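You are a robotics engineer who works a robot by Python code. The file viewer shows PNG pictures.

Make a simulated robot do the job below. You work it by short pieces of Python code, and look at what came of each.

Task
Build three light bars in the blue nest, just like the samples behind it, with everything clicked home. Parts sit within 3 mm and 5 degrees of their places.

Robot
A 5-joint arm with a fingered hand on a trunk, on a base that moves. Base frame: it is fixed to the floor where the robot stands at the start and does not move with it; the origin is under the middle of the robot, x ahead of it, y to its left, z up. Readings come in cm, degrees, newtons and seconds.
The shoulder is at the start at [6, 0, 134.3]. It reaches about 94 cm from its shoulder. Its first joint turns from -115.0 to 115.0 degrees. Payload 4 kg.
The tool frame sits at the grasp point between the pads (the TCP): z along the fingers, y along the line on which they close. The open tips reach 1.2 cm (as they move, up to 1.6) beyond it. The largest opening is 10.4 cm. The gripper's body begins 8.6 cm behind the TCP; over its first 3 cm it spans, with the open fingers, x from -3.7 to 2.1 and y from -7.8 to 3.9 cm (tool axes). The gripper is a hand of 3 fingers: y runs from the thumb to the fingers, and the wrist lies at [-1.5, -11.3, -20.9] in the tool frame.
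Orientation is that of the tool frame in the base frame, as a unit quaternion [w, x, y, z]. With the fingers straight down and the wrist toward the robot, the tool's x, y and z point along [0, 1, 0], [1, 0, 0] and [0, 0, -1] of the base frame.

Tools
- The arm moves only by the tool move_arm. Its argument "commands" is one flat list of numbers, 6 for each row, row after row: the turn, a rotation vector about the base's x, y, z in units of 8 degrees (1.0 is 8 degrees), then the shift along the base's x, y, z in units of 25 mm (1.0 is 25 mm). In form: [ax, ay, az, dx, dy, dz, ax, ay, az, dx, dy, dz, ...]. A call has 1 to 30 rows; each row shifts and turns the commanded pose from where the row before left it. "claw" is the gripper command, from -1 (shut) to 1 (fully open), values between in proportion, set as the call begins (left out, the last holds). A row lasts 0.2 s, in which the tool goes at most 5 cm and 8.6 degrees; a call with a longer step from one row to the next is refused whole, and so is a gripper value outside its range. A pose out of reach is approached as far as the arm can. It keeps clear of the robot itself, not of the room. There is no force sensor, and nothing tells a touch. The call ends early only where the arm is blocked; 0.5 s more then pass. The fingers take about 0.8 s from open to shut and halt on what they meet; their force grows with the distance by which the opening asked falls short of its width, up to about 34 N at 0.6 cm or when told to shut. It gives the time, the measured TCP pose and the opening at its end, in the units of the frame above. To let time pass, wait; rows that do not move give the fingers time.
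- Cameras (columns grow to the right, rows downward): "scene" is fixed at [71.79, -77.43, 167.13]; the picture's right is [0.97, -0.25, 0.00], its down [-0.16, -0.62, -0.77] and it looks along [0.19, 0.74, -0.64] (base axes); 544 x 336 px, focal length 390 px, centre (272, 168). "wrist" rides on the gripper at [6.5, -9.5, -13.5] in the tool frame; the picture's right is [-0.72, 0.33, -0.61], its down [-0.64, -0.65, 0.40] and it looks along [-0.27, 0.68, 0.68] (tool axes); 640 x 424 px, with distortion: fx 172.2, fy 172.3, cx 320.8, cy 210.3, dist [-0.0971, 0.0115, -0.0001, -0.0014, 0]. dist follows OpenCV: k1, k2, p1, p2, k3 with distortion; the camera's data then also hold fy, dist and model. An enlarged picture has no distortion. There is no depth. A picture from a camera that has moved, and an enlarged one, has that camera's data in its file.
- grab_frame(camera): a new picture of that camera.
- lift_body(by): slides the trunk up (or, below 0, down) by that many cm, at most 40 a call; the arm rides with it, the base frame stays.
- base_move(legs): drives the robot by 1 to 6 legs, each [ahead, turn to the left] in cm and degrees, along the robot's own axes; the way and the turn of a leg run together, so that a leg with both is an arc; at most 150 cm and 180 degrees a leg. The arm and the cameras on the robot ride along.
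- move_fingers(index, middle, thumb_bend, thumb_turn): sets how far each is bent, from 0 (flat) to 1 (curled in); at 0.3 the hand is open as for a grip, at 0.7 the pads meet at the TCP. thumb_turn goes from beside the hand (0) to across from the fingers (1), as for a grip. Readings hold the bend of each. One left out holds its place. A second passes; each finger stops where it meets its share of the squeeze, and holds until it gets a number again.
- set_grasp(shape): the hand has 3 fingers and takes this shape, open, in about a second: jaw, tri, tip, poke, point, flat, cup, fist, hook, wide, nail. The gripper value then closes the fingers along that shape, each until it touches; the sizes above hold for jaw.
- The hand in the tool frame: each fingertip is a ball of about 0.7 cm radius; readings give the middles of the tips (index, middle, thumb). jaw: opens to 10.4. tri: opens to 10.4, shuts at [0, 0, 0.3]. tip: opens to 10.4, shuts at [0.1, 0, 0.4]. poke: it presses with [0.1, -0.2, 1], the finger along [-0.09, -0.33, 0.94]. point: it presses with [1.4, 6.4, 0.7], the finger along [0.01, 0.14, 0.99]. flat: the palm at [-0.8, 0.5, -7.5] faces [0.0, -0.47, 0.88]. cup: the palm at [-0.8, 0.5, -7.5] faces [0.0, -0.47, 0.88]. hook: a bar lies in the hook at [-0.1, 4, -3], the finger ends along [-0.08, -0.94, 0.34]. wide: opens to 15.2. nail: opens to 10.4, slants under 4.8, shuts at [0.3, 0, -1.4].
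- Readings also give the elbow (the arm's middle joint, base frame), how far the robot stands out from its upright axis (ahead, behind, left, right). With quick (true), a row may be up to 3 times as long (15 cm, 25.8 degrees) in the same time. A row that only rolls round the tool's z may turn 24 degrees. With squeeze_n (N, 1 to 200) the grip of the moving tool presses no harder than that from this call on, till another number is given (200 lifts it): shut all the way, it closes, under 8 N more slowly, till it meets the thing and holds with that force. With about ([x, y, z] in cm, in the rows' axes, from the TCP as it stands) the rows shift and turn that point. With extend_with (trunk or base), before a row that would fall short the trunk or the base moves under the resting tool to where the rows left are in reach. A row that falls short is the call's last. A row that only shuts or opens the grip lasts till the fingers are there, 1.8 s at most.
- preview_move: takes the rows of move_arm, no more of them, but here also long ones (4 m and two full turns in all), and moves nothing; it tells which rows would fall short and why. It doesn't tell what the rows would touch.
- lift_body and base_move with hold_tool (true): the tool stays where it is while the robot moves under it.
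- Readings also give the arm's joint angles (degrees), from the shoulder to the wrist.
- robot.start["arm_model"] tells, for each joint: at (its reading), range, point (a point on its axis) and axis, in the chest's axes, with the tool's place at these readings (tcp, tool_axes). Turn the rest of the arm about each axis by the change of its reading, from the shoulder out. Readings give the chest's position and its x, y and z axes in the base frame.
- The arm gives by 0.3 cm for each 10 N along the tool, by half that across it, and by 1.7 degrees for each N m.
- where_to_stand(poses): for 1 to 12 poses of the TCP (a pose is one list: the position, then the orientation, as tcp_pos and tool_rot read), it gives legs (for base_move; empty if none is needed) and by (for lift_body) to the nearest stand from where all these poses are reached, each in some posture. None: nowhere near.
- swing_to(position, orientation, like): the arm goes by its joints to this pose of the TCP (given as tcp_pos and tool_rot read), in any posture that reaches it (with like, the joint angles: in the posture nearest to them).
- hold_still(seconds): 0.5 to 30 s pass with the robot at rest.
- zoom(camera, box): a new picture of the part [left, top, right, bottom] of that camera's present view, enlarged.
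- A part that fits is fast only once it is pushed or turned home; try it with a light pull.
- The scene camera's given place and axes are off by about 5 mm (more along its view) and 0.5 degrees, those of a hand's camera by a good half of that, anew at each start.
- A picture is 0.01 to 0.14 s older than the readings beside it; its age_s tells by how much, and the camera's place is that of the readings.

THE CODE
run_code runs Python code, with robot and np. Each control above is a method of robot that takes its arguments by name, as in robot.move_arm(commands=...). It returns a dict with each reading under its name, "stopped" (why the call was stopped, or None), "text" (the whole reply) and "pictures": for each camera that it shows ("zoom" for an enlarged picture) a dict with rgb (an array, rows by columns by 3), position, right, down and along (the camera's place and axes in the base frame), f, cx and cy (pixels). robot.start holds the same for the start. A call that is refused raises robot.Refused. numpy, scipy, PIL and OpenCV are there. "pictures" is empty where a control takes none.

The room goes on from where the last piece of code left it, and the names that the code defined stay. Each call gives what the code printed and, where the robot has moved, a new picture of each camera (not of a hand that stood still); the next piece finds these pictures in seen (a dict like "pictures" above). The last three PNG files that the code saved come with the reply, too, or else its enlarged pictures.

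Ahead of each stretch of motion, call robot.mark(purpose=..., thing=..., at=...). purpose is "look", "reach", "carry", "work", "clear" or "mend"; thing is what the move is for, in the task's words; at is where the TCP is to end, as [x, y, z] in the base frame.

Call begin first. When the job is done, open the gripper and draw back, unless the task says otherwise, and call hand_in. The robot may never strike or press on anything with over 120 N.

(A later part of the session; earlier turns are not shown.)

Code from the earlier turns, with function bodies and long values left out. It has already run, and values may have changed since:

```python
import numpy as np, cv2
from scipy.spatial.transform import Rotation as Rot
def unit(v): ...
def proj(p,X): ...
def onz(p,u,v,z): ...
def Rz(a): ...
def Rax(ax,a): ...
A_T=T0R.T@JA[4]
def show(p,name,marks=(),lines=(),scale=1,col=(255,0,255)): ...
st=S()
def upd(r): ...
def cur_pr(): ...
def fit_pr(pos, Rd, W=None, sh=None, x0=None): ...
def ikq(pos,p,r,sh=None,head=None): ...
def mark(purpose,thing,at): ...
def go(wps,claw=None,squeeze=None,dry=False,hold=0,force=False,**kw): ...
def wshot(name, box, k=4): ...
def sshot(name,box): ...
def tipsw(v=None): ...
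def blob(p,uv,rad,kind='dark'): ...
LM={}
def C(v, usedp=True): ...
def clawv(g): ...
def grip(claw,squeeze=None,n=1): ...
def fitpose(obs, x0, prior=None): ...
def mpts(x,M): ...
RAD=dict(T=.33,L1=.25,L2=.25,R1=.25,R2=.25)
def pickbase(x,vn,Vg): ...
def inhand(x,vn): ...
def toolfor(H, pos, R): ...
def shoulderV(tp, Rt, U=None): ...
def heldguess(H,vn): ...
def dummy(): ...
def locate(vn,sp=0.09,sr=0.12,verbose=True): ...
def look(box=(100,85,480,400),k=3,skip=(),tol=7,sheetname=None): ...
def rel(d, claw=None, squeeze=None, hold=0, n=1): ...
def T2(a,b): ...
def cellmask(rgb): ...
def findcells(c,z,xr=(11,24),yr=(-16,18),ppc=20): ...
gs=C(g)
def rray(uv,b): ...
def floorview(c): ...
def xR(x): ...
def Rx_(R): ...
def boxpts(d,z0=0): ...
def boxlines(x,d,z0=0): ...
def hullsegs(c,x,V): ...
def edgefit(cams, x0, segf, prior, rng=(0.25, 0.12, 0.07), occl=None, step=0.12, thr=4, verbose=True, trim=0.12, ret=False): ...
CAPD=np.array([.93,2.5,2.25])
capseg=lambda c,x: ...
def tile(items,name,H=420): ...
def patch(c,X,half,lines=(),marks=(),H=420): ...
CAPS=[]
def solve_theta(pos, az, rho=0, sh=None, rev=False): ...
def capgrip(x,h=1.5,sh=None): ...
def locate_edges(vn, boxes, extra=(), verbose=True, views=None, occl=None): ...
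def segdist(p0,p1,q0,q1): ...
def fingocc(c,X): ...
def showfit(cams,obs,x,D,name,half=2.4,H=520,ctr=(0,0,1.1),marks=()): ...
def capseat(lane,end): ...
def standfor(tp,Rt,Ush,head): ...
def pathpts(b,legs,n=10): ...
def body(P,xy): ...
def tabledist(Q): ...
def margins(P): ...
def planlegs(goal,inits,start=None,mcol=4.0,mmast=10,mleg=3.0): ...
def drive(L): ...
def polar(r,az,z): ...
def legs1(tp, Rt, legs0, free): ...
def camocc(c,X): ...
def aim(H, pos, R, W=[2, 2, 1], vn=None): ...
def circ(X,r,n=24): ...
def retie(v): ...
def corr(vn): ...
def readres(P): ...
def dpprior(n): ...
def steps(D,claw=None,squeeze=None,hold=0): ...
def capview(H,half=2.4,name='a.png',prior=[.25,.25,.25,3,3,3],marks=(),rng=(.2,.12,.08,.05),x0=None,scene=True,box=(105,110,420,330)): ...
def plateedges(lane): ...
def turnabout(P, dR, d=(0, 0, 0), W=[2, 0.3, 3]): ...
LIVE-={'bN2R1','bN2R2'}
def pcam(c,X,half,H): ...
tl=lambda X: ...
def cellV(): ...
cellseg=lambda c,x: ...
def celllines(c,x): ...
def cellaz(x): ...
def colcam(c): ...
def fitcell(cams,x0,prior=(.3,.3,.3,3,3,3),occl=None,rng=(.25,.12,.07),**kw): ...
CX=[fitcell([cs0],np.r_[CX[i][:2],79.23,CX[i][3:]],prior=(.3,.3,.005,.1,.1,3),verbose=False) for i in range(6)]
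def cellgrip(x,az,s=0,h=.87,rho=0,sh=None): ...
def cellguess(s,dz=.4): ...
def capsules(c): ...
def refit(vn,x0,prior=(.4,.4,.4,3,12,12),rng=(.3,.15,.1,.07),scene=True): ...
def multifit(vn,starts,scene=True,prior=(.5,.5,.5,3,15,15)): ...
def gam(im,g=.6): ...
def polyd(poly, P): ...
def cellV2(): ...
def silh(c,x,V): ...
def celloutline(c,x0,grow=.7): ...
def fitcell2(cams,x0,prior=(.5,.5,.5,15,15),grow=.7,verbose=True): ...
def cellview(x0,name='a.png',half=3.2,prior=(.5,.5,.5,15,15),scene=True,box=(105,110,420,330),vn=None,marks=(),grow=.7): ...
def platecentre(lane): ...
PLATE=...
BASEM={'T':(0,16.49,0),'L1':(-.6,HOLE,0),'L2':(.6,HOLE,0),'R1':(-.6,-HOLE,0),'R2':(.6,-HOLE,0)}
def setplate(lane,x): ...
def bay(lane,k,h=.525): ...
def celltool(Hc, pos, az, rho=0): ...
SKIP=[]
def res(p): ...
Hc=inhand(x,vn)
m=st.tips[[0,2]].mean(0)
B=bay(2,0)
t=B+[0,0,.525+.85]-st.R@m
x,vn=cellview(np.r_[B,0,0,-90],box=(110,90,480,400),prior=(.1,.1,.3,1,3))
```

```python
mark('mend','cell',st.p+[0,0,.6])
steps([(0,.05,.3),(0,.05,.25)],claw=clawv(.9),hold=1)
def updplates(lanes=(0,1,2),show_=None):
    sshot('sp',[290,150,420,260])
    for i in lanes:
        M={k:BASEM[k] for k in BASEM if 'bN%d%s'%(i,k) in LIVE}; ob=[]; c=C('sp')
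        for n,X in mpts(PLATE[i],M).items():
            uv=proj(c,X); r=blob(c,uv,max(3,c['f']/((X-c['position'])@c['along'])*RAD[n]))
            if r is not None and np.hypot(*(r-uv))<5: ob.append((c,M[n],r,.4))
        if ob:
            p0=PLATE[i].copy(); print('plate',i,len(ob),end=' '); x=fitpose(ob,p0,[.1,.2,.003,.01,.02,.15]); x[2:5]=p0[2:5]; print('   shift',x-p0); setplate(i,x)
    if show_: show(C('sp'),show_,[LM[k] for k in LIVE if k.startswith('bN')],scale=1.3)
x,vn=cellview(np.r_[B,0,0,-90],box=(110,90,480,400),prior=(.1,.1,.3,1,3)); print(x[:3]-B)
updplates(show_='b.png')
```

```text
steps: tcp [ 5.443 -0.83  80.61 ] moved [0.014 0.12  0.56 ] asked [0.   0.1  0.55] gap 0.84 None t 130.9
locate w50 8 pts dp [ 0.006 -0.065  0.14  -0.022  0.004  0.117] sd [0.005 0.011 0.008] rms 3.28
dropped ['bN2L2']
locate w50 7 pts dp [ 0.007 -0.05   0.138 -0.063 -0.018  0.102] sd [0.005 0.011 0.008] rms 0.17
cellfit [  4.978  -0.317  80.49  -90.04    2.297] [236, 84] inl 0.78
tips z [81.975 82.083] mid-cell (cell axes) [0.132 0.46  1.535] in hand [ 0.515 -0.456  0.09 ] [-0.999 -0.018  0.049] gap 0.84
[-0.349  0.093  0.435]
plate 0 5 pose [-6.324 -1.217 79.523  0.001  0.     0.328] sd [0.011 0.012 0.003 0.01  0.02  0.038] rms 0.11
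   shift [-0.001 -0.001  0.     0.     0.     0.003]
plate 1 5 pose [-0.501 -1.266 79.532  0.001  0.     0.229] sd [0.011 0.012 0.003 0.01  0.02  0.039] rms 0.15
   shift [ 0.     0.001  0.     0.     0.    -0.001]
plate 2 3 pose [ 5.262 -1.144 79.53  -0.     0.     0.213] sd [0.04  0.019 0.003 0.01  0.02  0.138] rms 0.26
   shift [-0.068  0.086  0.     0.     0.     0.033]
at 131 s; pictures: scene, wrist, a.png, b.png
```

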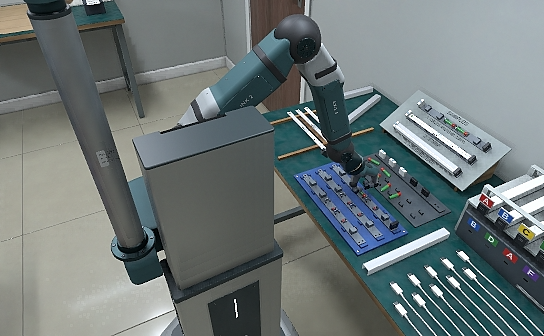

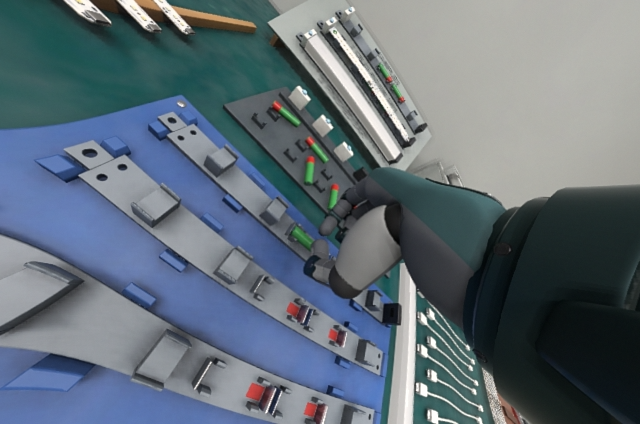

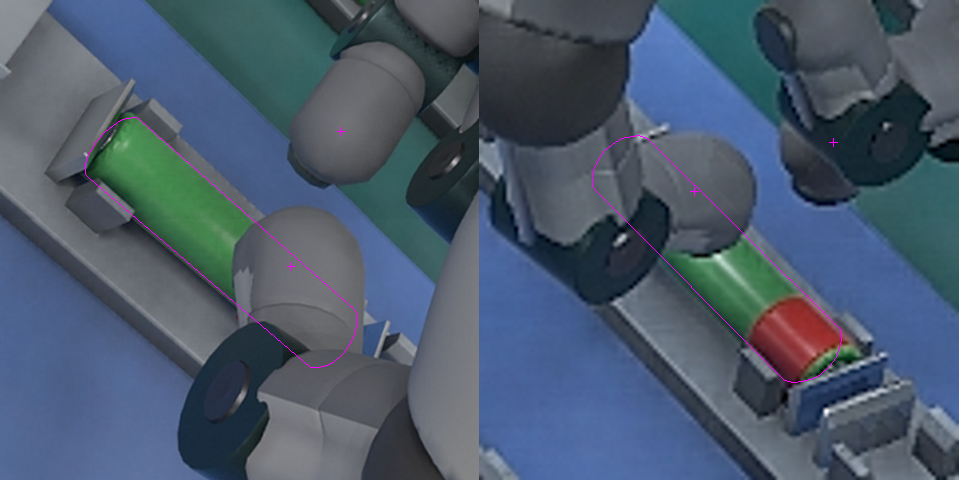

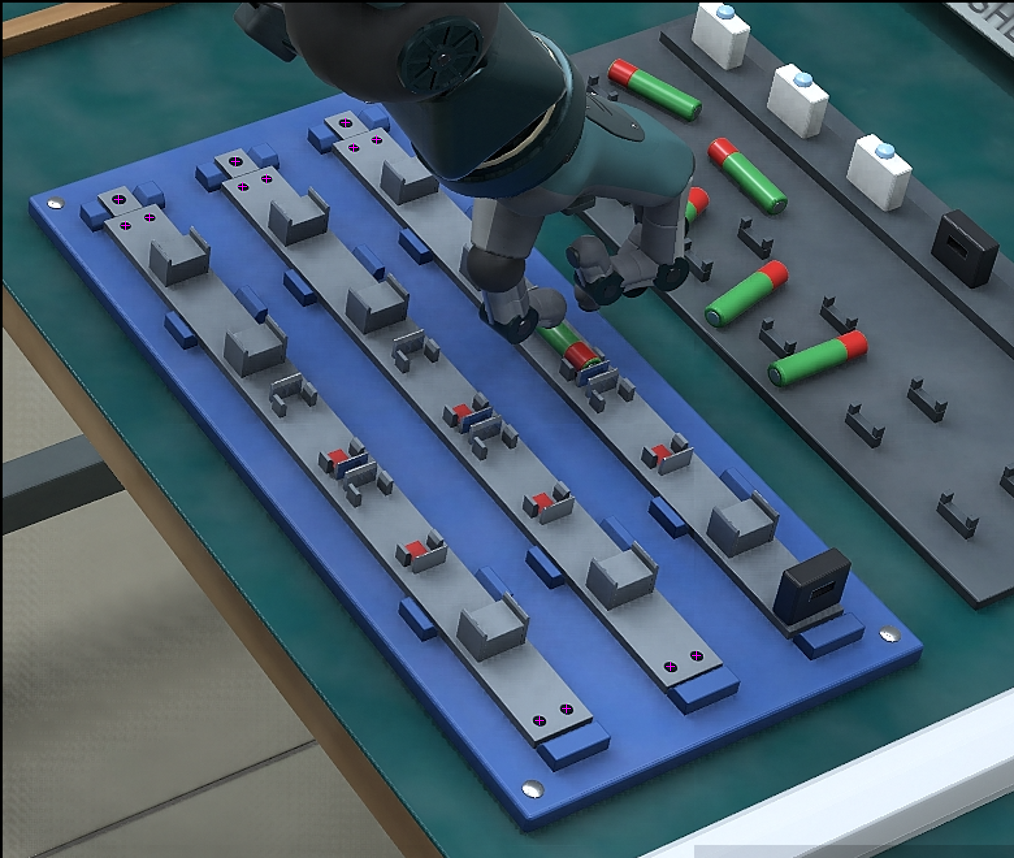

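```python
mark('work','cell',st.p+[0,0,-1.4])
B=bay(2,0); c=C(vn); d=B+[0,0,.525+.85]-(c['tp']+c['tR']@np.array([.31,-.1,-1.32])); print(d)
steps([(d[0],d[1],0),(0,0,0),(0,0,d[2]/2),(0,0,d[2]/2),(0,0,-.3),(0,0,-.3),(0,0,-.3)],claw=-1,squeeze=34,hold=1); print(st.tips)
x,vn=cellview(np.r_[B,0,0,-90],box=(110,90,480,400),prior=(.02,.02,.02,.1,.1)); print(C(vn)['tp'],c['tp'])
```

```text
[-0.074  0.066 -0.483]
steps: tcp [ 5.443 -0.677 79.76 ] moved [-0.     0.153 -0.85 ] asked [-0.074  0.066 -1.383] gap 0.01 None t 132.9
[[ 0.44  0.36 -1.57]
 [-0.9  -0.27 -5.73]
 [ 0.28 -0.63 -1.55]]
locate w51 5 pts dp [-0.124  0.082  0.041 -0.04   0.044  0.011] sd [0.015 0.023 0.013] rms 0.16
cellfit [  5.098  -0.243  80.291 -86.899  -1.891] [226, 75] inl 0.75
tips z [81.298 81.287] mid-cell (cell axes) [-0.114  0.218  0.999] in hand [ 0.36  -0.356 -0.555] [-0.992  0.034  0.121] gap 0.01
[ 5.464 -0.643 79.771] [ 5.442 -0.814 80.626]
at 133 s; pictures: scene, wrist, a.png
```

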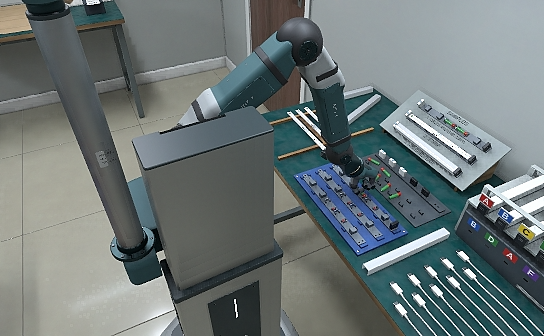

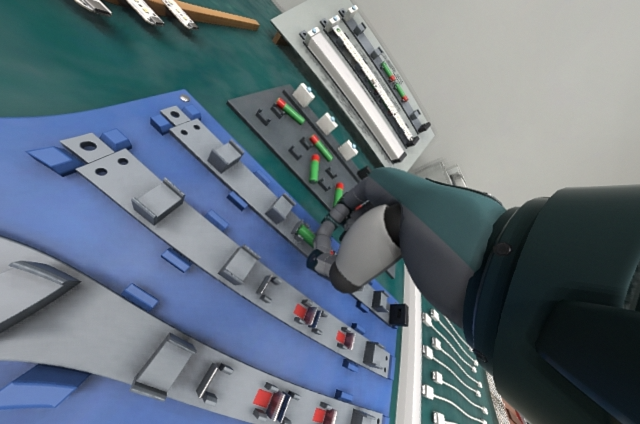

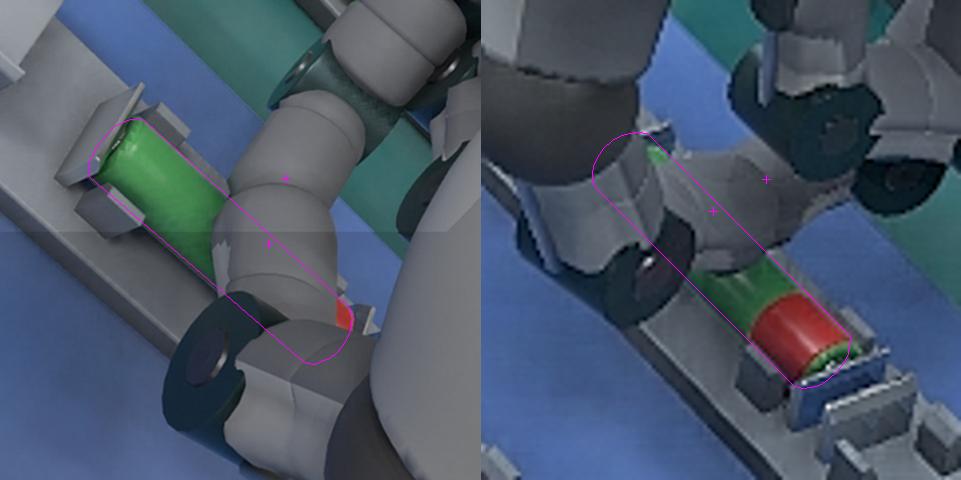

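```python
steps([(0,0,-.28),(0,0,-.27)],hold=1); print(st.tips)
for i in range(5): CAPS[i]=edgefit([C('s0')],np.r_[CAPS[i][:2],79.4,0,0,.2],capseg,[.3,.3,.005,.05,.05,.2],verbose=False)
print(np.array(CAPS)[:,:3])
TM=np.array([.08,-.04,.36])
def capgrip(x,h=1.5,sh=None):
    c=x[:3]+[0,0,h]; th,R,pr,e=solve_theta(c,x[5],sh=sh); tp=c-R@TM; th,R,pr,e=solve_theta(tp,x[5],sh=sh); return tp,R,pr,th
tp,R,pr,th=capgrip(CAPS[4]); print(tp,pr,th,ikq(tp,*pr))
mark('reach','black end cap',tp)
go([(st.p+[0,0,5.5],53,-9),(tp+[-4,2,5.5],*pr),(tp-R[:,2]*4.2,*pr)],v=3.5,blend=2)
upd(robot.set_grasp(shape='tip')); print(st.tips,st.gap)
vn=look((130,85,480,400)); wshot(vn+'c',[150,160,310,266],4)['pose']=vn
sshot('sc',[335,175,425,231]); x=fitcell2([C('sc')],np.r_[B,0,0,-90],prior=(.03,.03,.3,.2,2)); print(x[:3]-B)
tile([patch(C('sc'),B,3.2,celllines(C('sc'),x),H=480),patch(C('s0'),onz(C('s0'),1306,258,92),3.6,H=480)],'a.png',480)
```

```text
steps: tcp [ 5.586 -0.675 79.63 ] moved [ 0.143  0.002 -0.13 ] asked [ 0.    0.   -0.55] gap 0.01 None t 133.6
[[ 0.44  0.36 -1.57]
 [-0.82 -0.1  -5.81]
 [ 0.28 -0.63 -1.55]]
[[ 23.36   12.344  79.4  ]
 [ 23.383   6.948  79.4  ]
 [ 23.4     1.549  79.4  ]
 [ 23.386  -3.878  79.4  ]
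 [ 23.407  -9.271  79.4  ]
 [ 23.507 -14.8    79.38 ]]
[23.447 -9.297 81.268] [ 52.189 -13.809] 8.408677856373046 (array([103.002,  62.101,  73.605,   6.483, -13.809]), np.float64(60.0522286073602))
go 9 rows: tcp [23.169 -8.635 84.63 ] err [-0.275  0.048 -0.793] [-0.072  0.983  0.164] gap 0.01 stop None
["joints allow a turn about the tool's z of: [0.0, 0.0]"]
[[ 0.01  5.19  0.39]
 [-0.91 -0.42 -4.94]
 [-0.01 -5.62  0.31]] 9.51
locate w52 2 pts dp [ 0.002  0.07   0.018  0.032  0.047 -0.034] sd [0.029 0.016 0.038] rms 0.41
cellfit [  5.259  -0.212  80.1   -90.      1.69 ] [137] inl 0.61
[-0.     0.112  0.045]
at 139 s; pictures: scene, wrist, a.png
```

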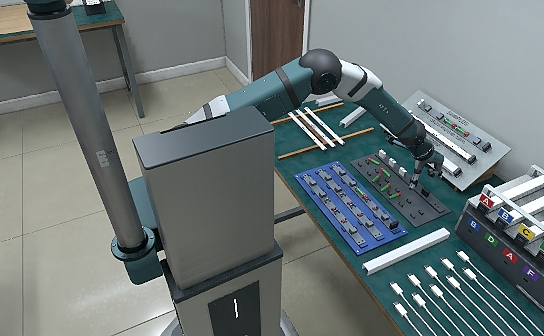

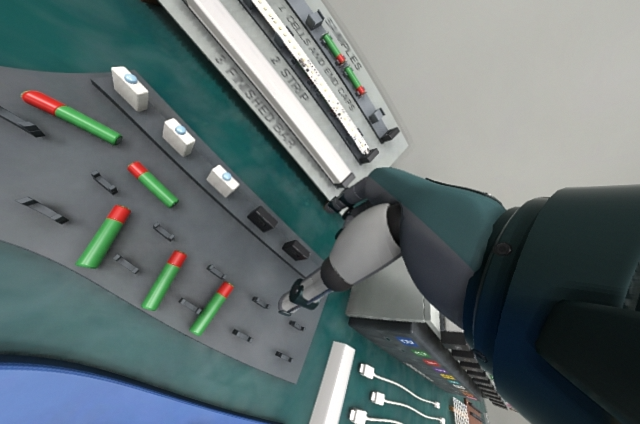

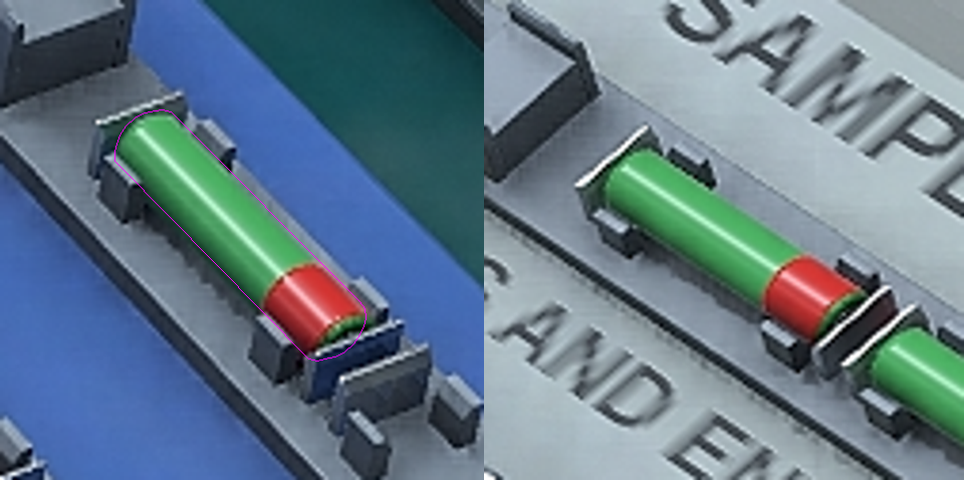

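```python
go([(tp-R[:,2]*1.6,*pr),(tp,*pr,1.0)],v=1.2,claw=clawv(2.4),blend=.3,hold=1)
def capfit(x0,name='a.png',box=(130,85,480,400),prior=[.3,.3,.3,.1,.1,.3],scene=True,half=2.6):
    vn=look(box,skip=SKIP,tol=9); wshot(vn+'h',[255,195,361,285],6)['pose']=vn; c=C(vn+'h'); cams=[c]
    if callable(x0): x0=x0(vn)
    if scene: u,v=proj(gs,st.p); sshot('s'+vn,[int(u)-44,int(v)-27,int(u)+44,int(v)+27]); cs=C('s'+vn); cs['tp']=c['tp']; cs['tR']=c['tR']; cams.append(cs)
    x,ob=edgefit(cams,x0,capseg,prior,occl=camocc,thr=1.5,step=.08,ret=True,rng=(.2,.12,.08,.05))
    showfit(cams,ob,x,CAPD,name,half=half,ctr=(0,0,.9),H=460,marks=tipsw(c)[[0,2]]); m=tipsw(c)[[0,2]]
    print('euler',Rot.from_matrix(xR(x)).as_euler('ZYX',degrees=True),'tips in cap axes',((m-x[:3])@xR(x)).round(2).tolist(),'gap',st.gap,'in hand',inhand(x,vn)[0]); return x,vn
x,vn=capfit(CAPS[4],prior=[.3,.3,.02,.1,.1,.3])
```

```text
go 4 rows: tcp [23.529 -9.338 81.09 ] err [ 0.082 -0.041 -0.178] [-0.073  0.037  0.109] gap 2.75 stop None
["joints allow a turn about the tool's z of: [0.0, 0.0]"]
locate w53 1 pts dp [ 0.145  0.057  0.077  0.088  0.077 -0.007] sd [0.043 0.015 0.051] rms 0.18
fit [23.511 -9.209 79.305 -0.005  0.009  0.267] d [ 0.105  0.062 -0.095 -0.004  0.01   0.055] n [77, 77] inl 0.98
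euler [ 0.267  0.009 -0.005] tips in cap axes [[1.54, -0.09, 1.47], [-1.7, -0.13, 1.68]] gap 2.75 in hand [0.38  0.03  1.766]
at 143 s; pictures: scene, wrist, a.png
```

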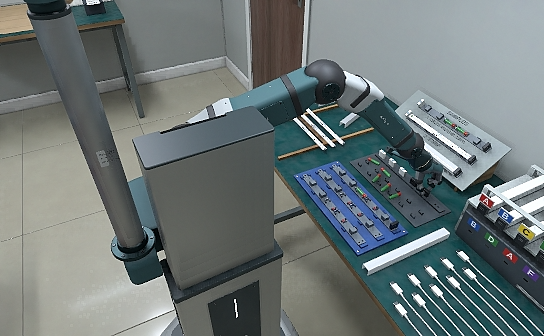

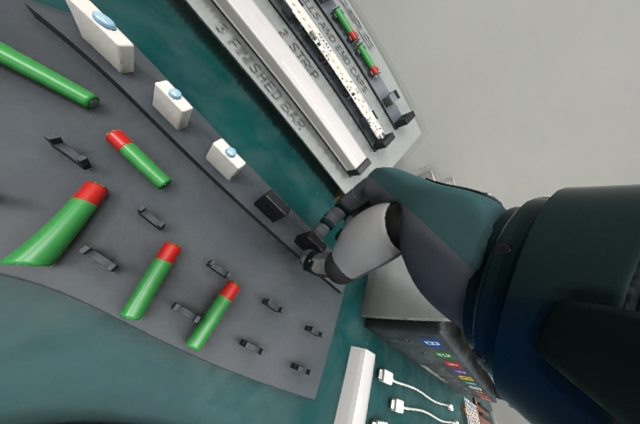

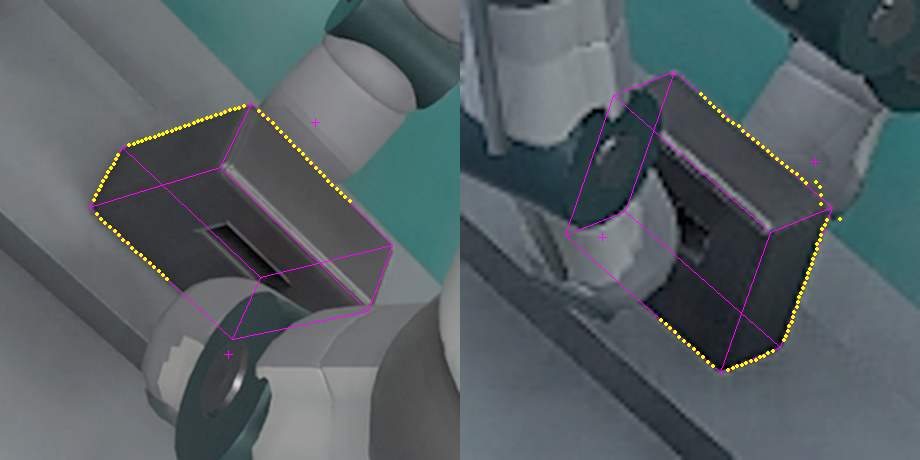

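```python
H=inhand(x,vn)
grip(-1,10)
mark('carry','black end cap',[-.4,-16.2,81.3])
go([(st.p+[0,0,3.5],*pr)],v=1.4)
x,vn=capfit(lambda v:heldguess(H,v),prior=[.3,.3,.3,4,4,4]); H=inhand(x,vn); print(H[1])
for lane in (0,1):
    tp,Rt=toolfor(H,capseat(lane,'R'),Rz(90+PLATE[lane][5])); a=Rt@A_T; print(lane,np.degrees(np.arctan2(a[1],a[0])),[standfor(tp,Rt,U,10)[1] for U in(-11,-13,-16,-19)])
```

```text
grip: tcp [23.55  -9.332 81.08 ] gap 0.52 tips [[0.14, 0.84, 0.36], [-0.94, -0.27, -5.21], [0.02, -1.1, 0.32]] None t 144.3
go 3 rows: tcp [23.417 -9.285 84.55 ] err [-0.133  0.047 -0.03 ] [-0.088 -0.124  0.133] gap 0.53 stop None
["joints allow a turn about the tool's z of: [0.0, 0.0]"]
locate w54 2 pts dp [ 0.088  0.011  0.103  0.101  0.02  -0.052] sd [0.031 0.017 0.04 ] rms 0.36
fit [23.346 -9.243 82.851 -0.132  0.491  2.1  ] d [-0.156 -0.016  0.062 -0.161  0.601  1.832] n [66, 64] inl 0.97
euler [ 2.1    0.494 -0.123] tips in cap axes [[0.87, -0.08, 1.29], [-0.99, -0.1, 1.41]] gap 0.53 in hand [ 0.355 -0.126  1.707]
[[ 0.035  0.989 -0.145]
 [ 0.999 -0.034  0.011]
 [ 0.006 -0.146 -0.989]]
0 77.64092583699666 [array([-11.   , -41.226, 112.47 ]), array([-13.   , -50.353, 112.47 ]), array([-16.   , -64.045, 112.47 ]), array([-19.   , -77.736, 112.47 ])]
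1 77.5422567033043 [array([-11.   , -67.312, 112.47 ]), array([-13.   , -76.365, 112.47 ]), array([-16.   , -89.945, 112.47 ]), array([ -19.   , -103.524,  112.47 ])]
at 145 s; pictures: scene, wrist, a.png
```

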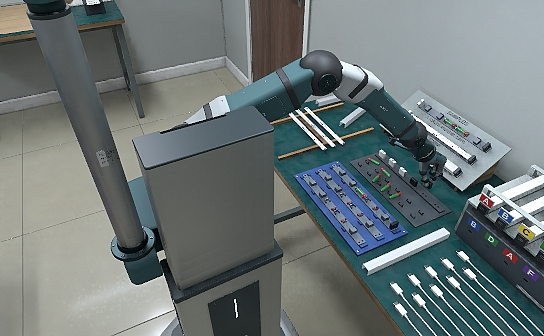

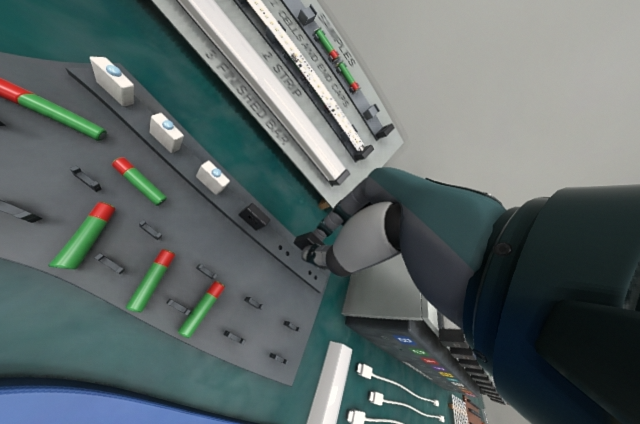

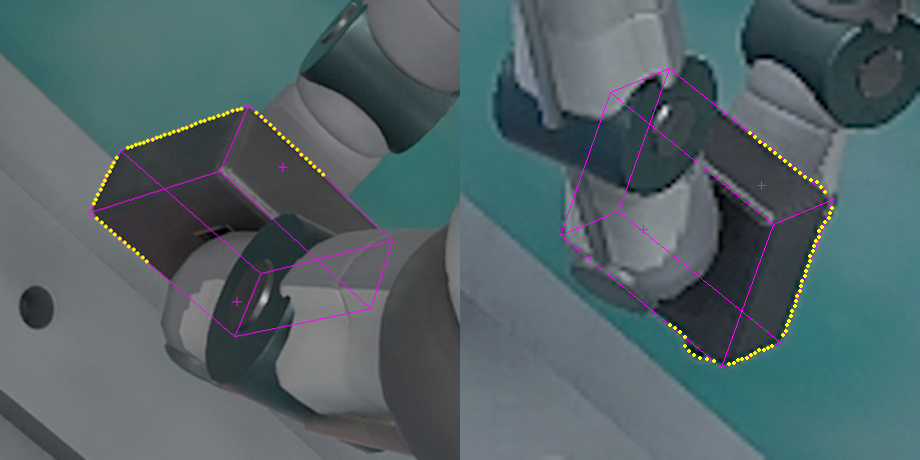

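```python
def toside(H,lane,end,Ush,head,thing):
    seat=capseat(lane,end); tp,Rt=toolfor(H,seat,Rz(90+PLATE[lane][5])); b,sh=standfor(tp,Rt,Ush,head); pr,e=fit_pr(tp,Rt,sh=sh); q,D=ikq(tp,*pr,sh=sh,head=head); print(b,sh,pr,q,D)
    assert q is not None and D<68.8
    dv=b[1]-st.base[1]
    L=planlegs(b,[[(dv*.4,27),(dv*.75,-41),(25,head-76)],[(dv*.2,35),(dv*.9,-10),(18,head-115)]],mcol=4.3,mmast=9)
    mark('carry',thing,tp)
    a0=np.degrees(np.arctan2(*(st.p-st.sh)[1::-1]))
    go([(polar(60,a0+18,90),*pr),(polar(46,60,90),*pr),(polar(46,st.base[2]-q[0]+2,89),*pr)],cyl=True,v=4.8,w=8.3,blend=8)
    drive(L); return seat
def caphover(H,lane,end,dz=1.3):
    seat=capseat(lane,end); t,pr=aim(H,seat+[0,0,dz],Rz(90+PLATE[lane][5]))
    d=unit((t-st.p)*[1,1,0])
    go([(t-d*5+[0,0,3.2],*pr),(t+[0,0,1.0],*pr),(t,*pr,1.2)],v=4,blend=1.5,acc=1.2,hold=1)
seat=toside(H,1,'R',-13.9,20,'black end cap')
caphover(H,1,'R')
SKIP=['n2','n1','bN2L2','bN0T','bN1T','bN2T','g0','g1','g2','bN0L1','bN0L2','bN1L1','bN1L2','bN2L1']
RB=(105,110,420,330)
x,vn=capfit(lambda v:heldguess(H,v),prior=[.25,.25,.25,3,3,3],box=RB); H=inhand(x,vn); print(x[:3]-seat)
```

```text
[-19.538 -82.491  20.   ] [-13.9   -80.439 112.47 ] [ 51.562 -13.527] [-57.539  55.794  88.004  -2.236 -13.527] 55.12199808505842
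legs [[-53.73, 15.63], [-44.97, -29.95], [23.5, -57.91]] cost 8.3 margins [np.float64(4.2), np.float64(9.0), np.float64(31.6)]
go 33 rows: tcp [-86.344  25.231  88.98 ] err [ 0.145  0.062 -0.02 ] [ 0.016  0.132 -0.344] gap 0.41 stop None
["joints allow a turn about the tool's z of: [0.0, 0.0]"]
drive: base [-19.747 -82.155  19.83 ] err [-0.21   0.337 -0.17 ] sh [-14.067 -80.371 112.381] t 161.2 None []
aim [ -0.336 -16.053  82.574] [ 51.563 -13.59 ] turn left [-0.007 -0.032 -0.097]
go 8 rows: tcp [ -0.21  -15.997  82.63 ] err [0.125 0.055 0.056] [-0.006 -0.296  0.232] gap 0.44 stop None
["joints allow a turn about the tool's z of: [0.0, 0.0]"]
locate w55 6 pts dp [ 0.047 -0.13  -0.091 -0.077 -0.009  0.045] sd [0.012 0.019 0.03 ] rms 0.21
fit [ -0.334 -16.061  80.775  -2.583   2.187  89.607] d [ 0.051  0.089 -0.097 -3.082  0.092 -0.758] n [65, 38] inl 0.98
euler [89.623  3.039 -0.263] tips in cap axes [[0.73, -0.06, 1.52], [-0.96, -0.03, 1.42]] gap 0.44 in hand [ 0.322 -0.037  1.812]
[0.107 0.095 1.243]
at 164 s; pictures: scene, wrist, a.png
```

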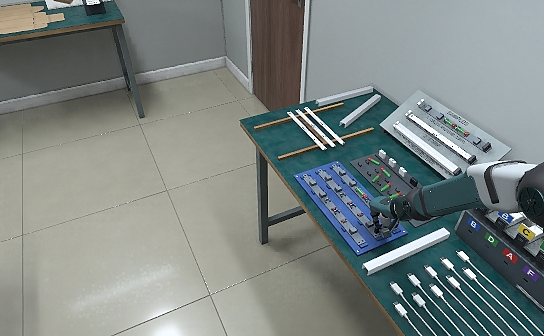

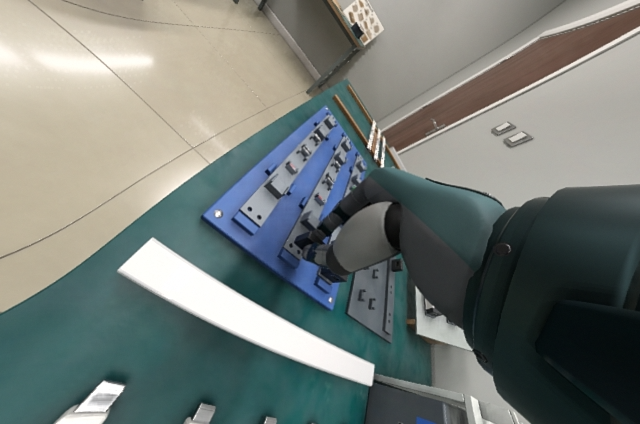

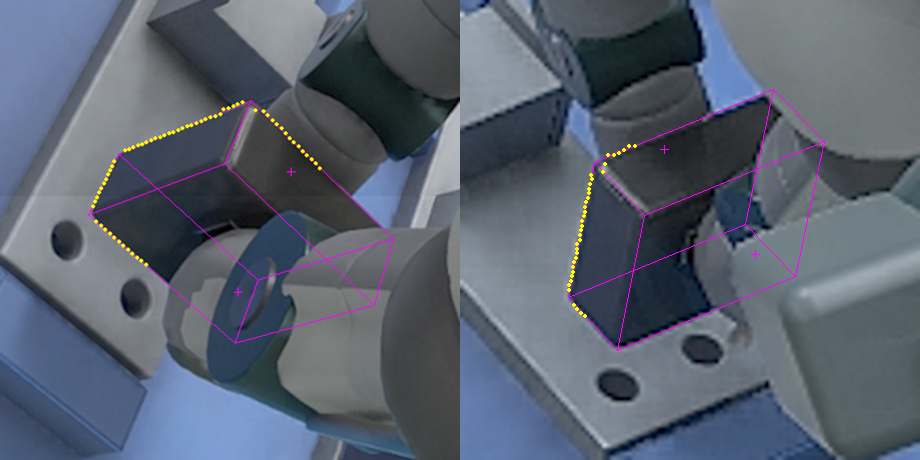

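```python
H=(H[0]+[.02,-.03,-.05],H[1]); t,pr=aim(H,seat+[0,0,.62],Rz(90+PLATE[1][5])@Rax([0,1,0],.8),vn=vn); print(t-st.p)
mark('work','black end cap',t-[0,0,.6])
go([(t,*pr)],v=.4,hold=1)
x,vn=capfit(lambda v:heldguess(H,v),prior=[.1,.1,.1,2,2,2],box=RB); H=inhand(x,vn); print(x[:3]-seat)
```

```text
aim [ -0.371 -16.181  81.946] [ 49.307 -13.413] turn left [-0.064 -0.296 -0.969]
[-0.081 -0.133 -0.669]
go 2 rows: tcp [ -0.267 -16.231  81.9  ] err [ 0.024 -0.1   -0.061] [-0.111  0.08  -0.116] gap 0.44 stop None
["joints allow a turn about the tool's z of: [0.0, 0.0]"]
locate w56 4 pts dp [ 0.108  0.04  -0.007 -0.015  0.051 -0.006] sd [0.012 0.024 0.035] rms 0.24
fit [ -0.373 -16.203  80.058  -0.829   0.489  88.84 ] d [ 0.02   0.021 -0.03   0.121  0.037 -0.241] n [64, 53] inl 0.98
euler [88.84   0.839 -0.226] tips in cap axes [[0.74, -0.07, 1.5], [-0.94, -0.04, 1.41]] gap 0.44 in hand [ 0.328 -0.047  1.795]
[ 0.068 -0.047  0.526]
at 165 s; pictures: scene, wrist, a.png
```

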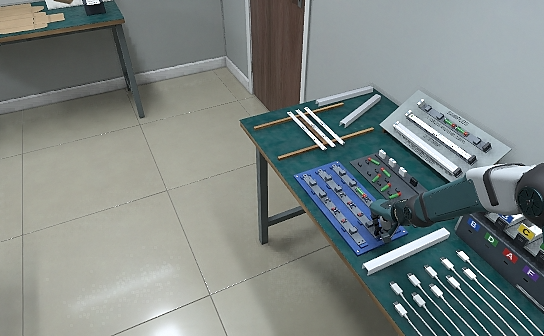

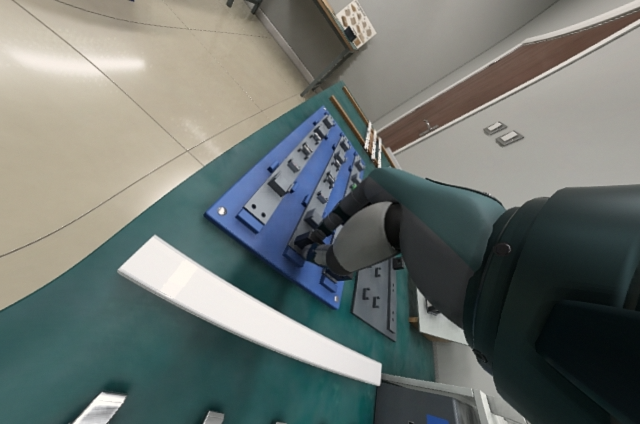

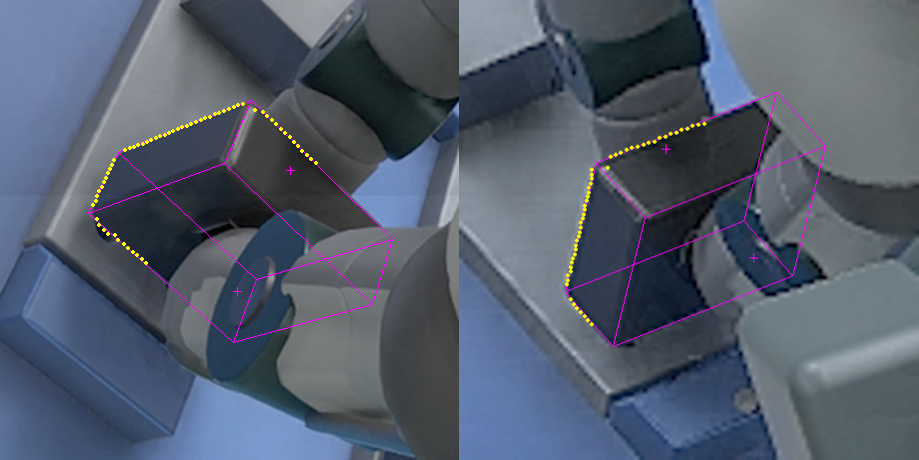

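```python
steps([(-.05,.03,-.1),(0,0,-.15),(0,0,-.15),(0,0,-.15)],hold=1)
x,vn=capfit(lambda v:heldguess(H,v),prior=[.1,.1,.1,2,2,2],box=RB); H=inhand(x,vn); print(x[:3]-seat)
```

```text
steps: tcp [ -0.359 -16.131  81.44 ] moved [-0.092  0.1   -0.46 ] asked [-0.05  0.03 -0.55] gap 0.44 None t 165.7
locate w57 4 pts dp [ 0.15   0.013  0.037 -0.081 -0.01   0.097] sd [0.012 0.024 0.034] rms 0.22
fit [ -0.389 -16.117  79.597  -0.896   1.079  89.016] d [-0.003 -0.007 -0.002 -0.363  0.301  0.249] n [64, 52] inl 0.99
euler [89.021  1.262  0.106] tips in cap axes [[0.74, -0.07, 1.51], [-0.95, -0.03, 1.41]] gap 0.44 in hand [ 0.331 -0.054  1.797]
[0.053 0.039 0.065]
at 166 s; pictures: scene, wrist, a.png
```

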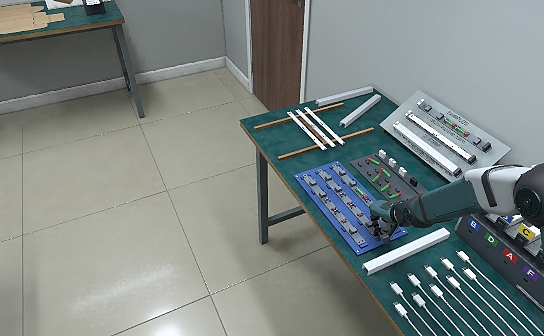

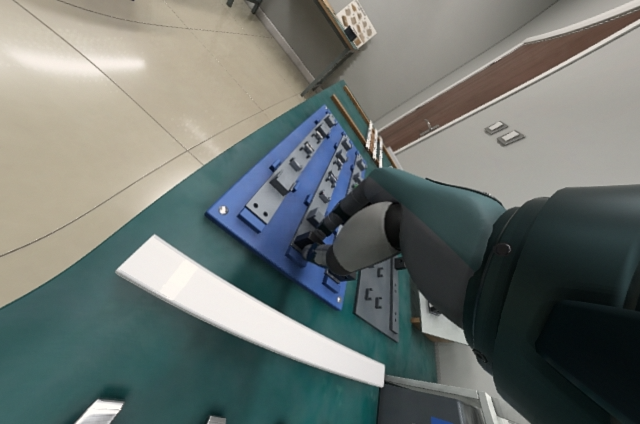

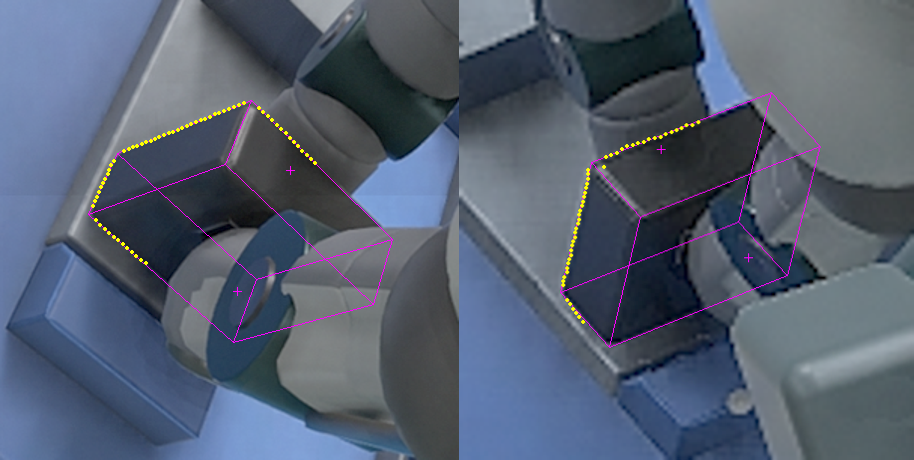

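```python
z0=C(vn)['tp'][2]
steps([(0,0,-.1),(0,0,-.3),(0,0,-.3),(0,0,-.3),(0,0,-.25)],claw=-1,squeeze=32,hold=2)
x,vn=capfit(np.r_[seat,0,0,90],prior=[.1,.1,.1,2,2,2],box=RB); print(x[:3]-seat,'sprung',1.25-(z0-C(vn)['tp'][2]))
```

```text
steps: tcp [ -0.226 -15.974  81.16 ] moved [ 0.133  0.157 -0.28 ] asked [ 0.    0.   -1.25] gap 0.34 None t 167.2
locate w58 4 pts dp [-0.008  0.042  0.006  0.061  0.081 -0.012] sd [0.012 0.024 0.033] rms 0.21
fit [ -0.414 -16.065  79.561  -1.519   2.468  90.075] d [ 0.028  0.091  0.03  -2.538  0.604  0.092] n [66, 54] inl 0.98
euler [90.105  2.537  0.606] tips in cap axes [[0.74, -0.12, 1.31], [-0.93, -0.09, 1.3]] gap 0.34 in hand [ 0.344 -0.086  1.562]
[0.028 0.091 0.03 ] sprung 0.9871288912668348
at 167 s; pictures: scene, wrist, a.png
```

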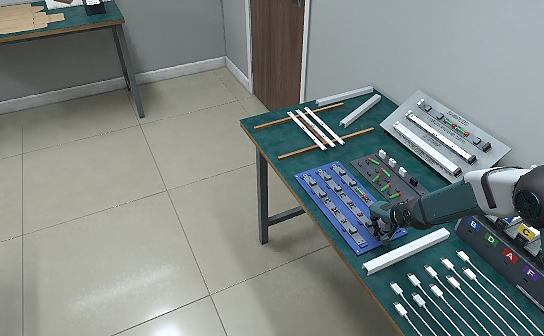

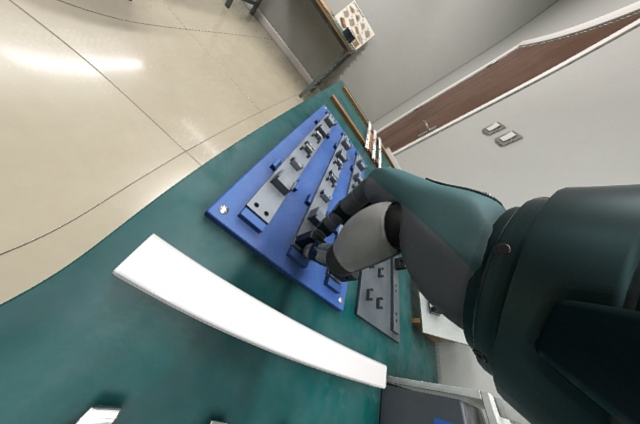

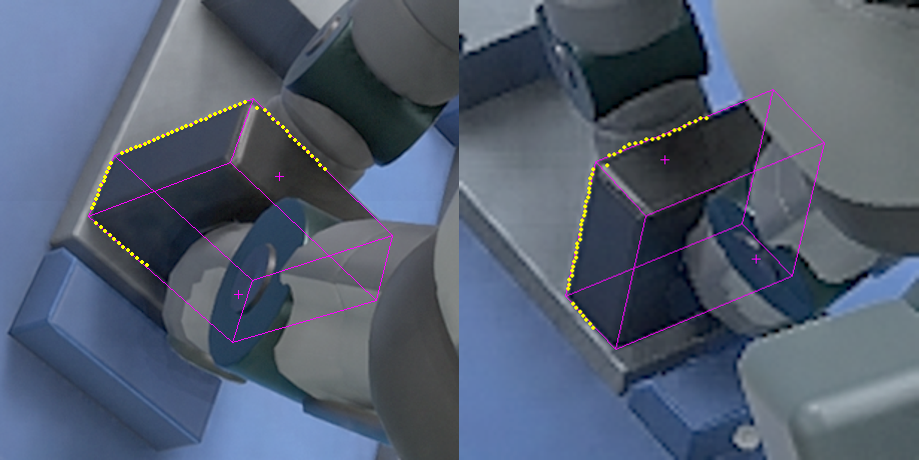

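```python
before=vn
steps([(0,0,.3),(0,0,.3),(0,0,.3),(0,0,.15),(0,0,.15)],claw=-1,squeeze=4,hold=1)
x,vn=capfit(np.r_[seat+[0,0,.15],0,0,90],prior=[.15,.15,.2,2,2,2],box=RB,scene=False); print(x[:3]-seat)
def plateedges(lane):
    P=PLATE[lane]; return np.r_[P[:3]-[0,0,.42],P[3:]],np.array([2.56,31.1,.42])
tile([patch(C(n+'h'),seat,2.4,boxlines(*plateedges(1))) for n in (before,vn)],'a.png',480)
```

```text
steps: tcp [ -0.35  -16.235  81.43 ] moved [-0.123 -0.261  0.27 ] asked [0.  0.  1.2] gap 0.36 None t 168.9
locate w59 4 pts dp [ 0.078 -0.045 -0.012  0.019  0.007  0.039] sd [0.012 0.024 0.034] rms 0.22
fit [ -0.397 -16.157  79.706   3.601   3.517  92.328] d [ 0.045 -0.001  0.024  0.053  4.506  2.379] n [67] inl 1.00
euler [92.374 -0.147  4.503] tips in cap axes [[0.93, -0.02, 1.23], [-1.07, -0.01, 1.4]] gap 0.36 in hand [ 0.362 -0.085  1.684]
[ 0.045 -0.001  0.174]
at 169 s; pictures: scene, wrist, a.png
```

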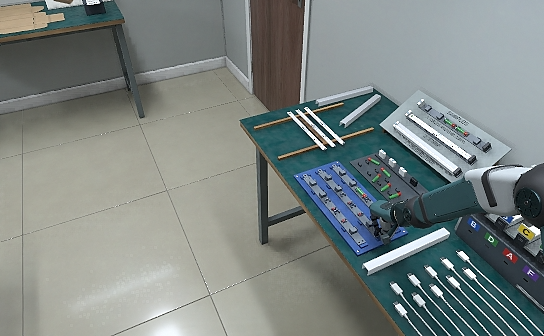

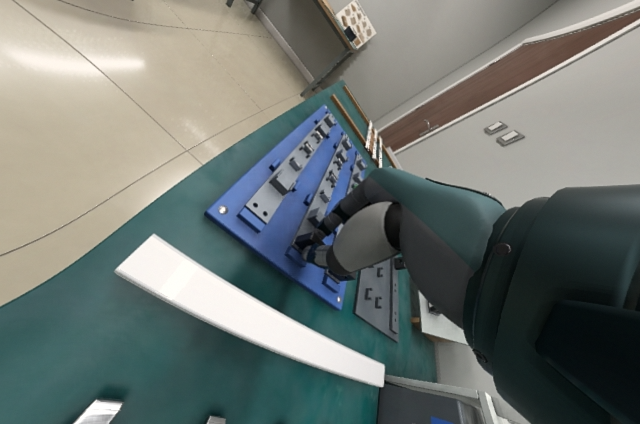

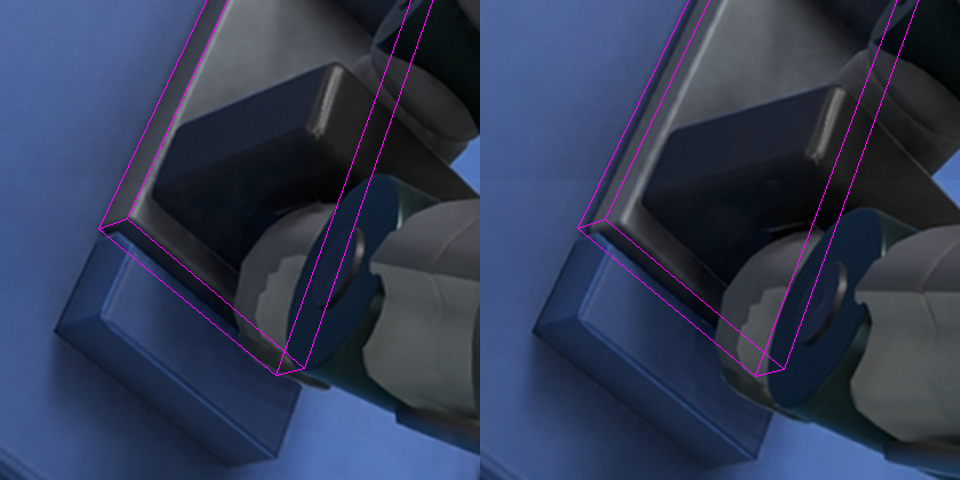

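```python
mark('clear','black end cap',st.p+[0,0,4])
steps([(0,0,-.1)],claw=clawv(2.2),squeeze=20,hold=1)
LIVE-={'bN1R1','bN1R2'}
tp,R,pr=cellgrip(CX[4],87,.6,rho=-2.5)
mark('reach','cell',tp)
go([(st.p+[0,0,3.6],*cur_pr()),(tp+[-1,-1,7],*pr)],v=3.5,blend=1.5)
upd(robot.set_grasp(shape='nail'))
go([(tp+[0,0,4.2],*pr,1.0),(tp+[0,0,3.4],*pr,.35),(tp+[0,0,.9],*pr,1.0)],v=1.0,claw=clawv(1.85),blend=.25)
updplates()
x,vn=cellview(CX[4],prior=(.3,.3,.003,3,.1),box=RB); print(C(vn)['tp']-tp,st.tips)
```

```text
steps: tcp [ -0.093 -16.174  81.17 ] moved [ 0.257  0.061 -0.26 ] asked [ 0.   0.  -0.1] gap 2.11 None t 169.8
cellgrip [15.745 -5.37  78.238] theta 15.6 [ 47.926 -23.621] [0.002 0.005 0.005] (array([-48.588,  88.238,  26.381,  23.307, -23.621]), np.float64(69.27397603361462))
go 8 rows: tcp [14.564 -6.277 85.27 ] err [-0.181  0.093  0.032] [-0.141  0.435 -0.132] gap 2.15 stop None
["joints allow a turn about the tool's z of: [0.0, 0.0]"]
go 8 rows: tcp [15.864 -5.588 79.14 ] err [ 0.119 -0.218  0.002] [-0.232  0.098 -0.198] gap 1.96 stop None
["joints allow a turn about the tool's z of: [0.0, 0.0]"]
plate 0 5 pose [-6.325 -1.216 79.523  0.    -0.     0.325] sd [0.011 0.012 0.003 0.01  0.02  0.038] rms 0.1
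   shift [-0.001  0.001  0.     0.     0.    -0.003]
plate 1 3 pose [-0.587 -1.274 79.532 -0.    -0.     0.286] sd [0.039 0.018 0.003 0.01  0.02  0.138] rms 0.28
   shift [-0.086 -0.008  0.     0.     0.     0.056]
plate 2 3 pose [ 5.258 -1.142 79.53  -0.     0.     0.21 ] sd [0.04  0.019 0.003 0.01  0.02  0.138] rms 0.08
   shift [-0.004  0.001  0.     0.     0.    -0.003]
locate w60 0 pts dp [ 0.118 -0.009 -0.011  0.007  0.05  -0.051] sd [0.06 0.06 0.06] rms None
cellfit [14.53  -5.584 79.23  -0.324  0.001] [218, 124] inl 0.59
tips z [80.444 80.516] mid-cell (cell axes) [ 0.577 -0.139  1.25 ] in hand [ 1.147 -0.069 -0.404] [-0.962  0.049  0.269] gap 1.96
[ 0.001 -0.209  0.914] [[ 0.3   1.61 -1.36]
 [-0.81 -0.38 -4.71]
 [ 0.2  -1.87 -1.55]]
at 175 s; pictures: scene, wrist, a.png
```

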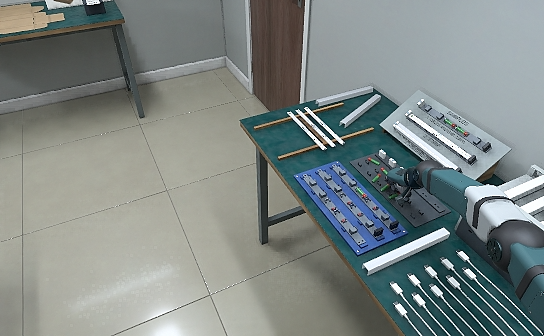

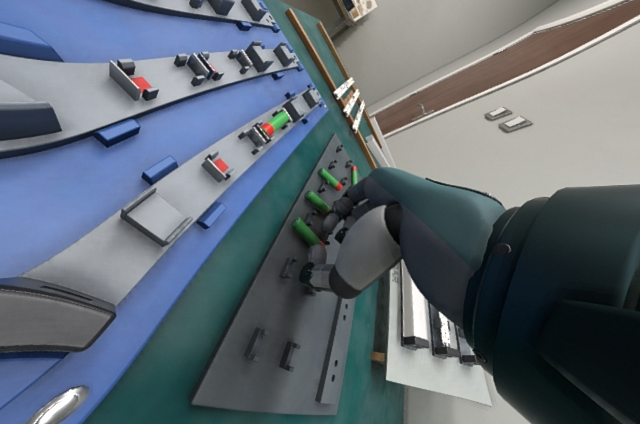

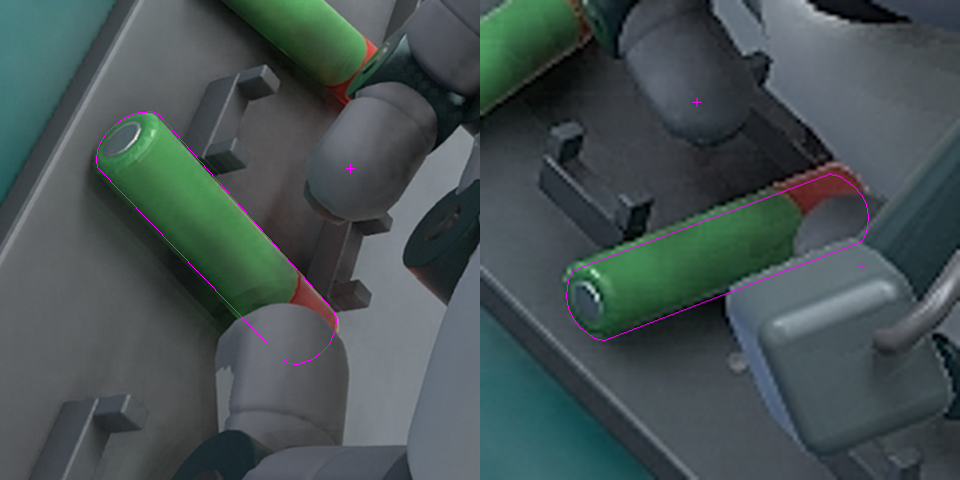

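```python
steps([(0,.14,-.35),(0,0,-.35),(0,0,-.27)],hold=1)
x,vn=cellview(x,prior=(.3,.3,.003,3,.1),box=RB,scene=False)
```

```text
steps: tcp [15.803 -5.28  78.23 ] moved [-0.061  0.308 -0.91 ] asked [ 0.    0.14 -0.97] gap 1.93 None t 175.7
locate w61 0 pts dp [ 0.04  -0.019 -0.005 -0.074  0.004 -0.015] sd [0.06 0.06 0.06] rms None
cellfit [14.071 -6.144 79.947  4.685 -5.304] [316] inl 0.91
tips z [79.551 79.559] mid-cell (cell axes) [ 1.125  0.733 -0.289] in hand [ 1.115 -0.902 -2.125] [-0.925  0.131  0.358] gap 1.93
at 176 s; pictures: scene, wrist, a.png
```

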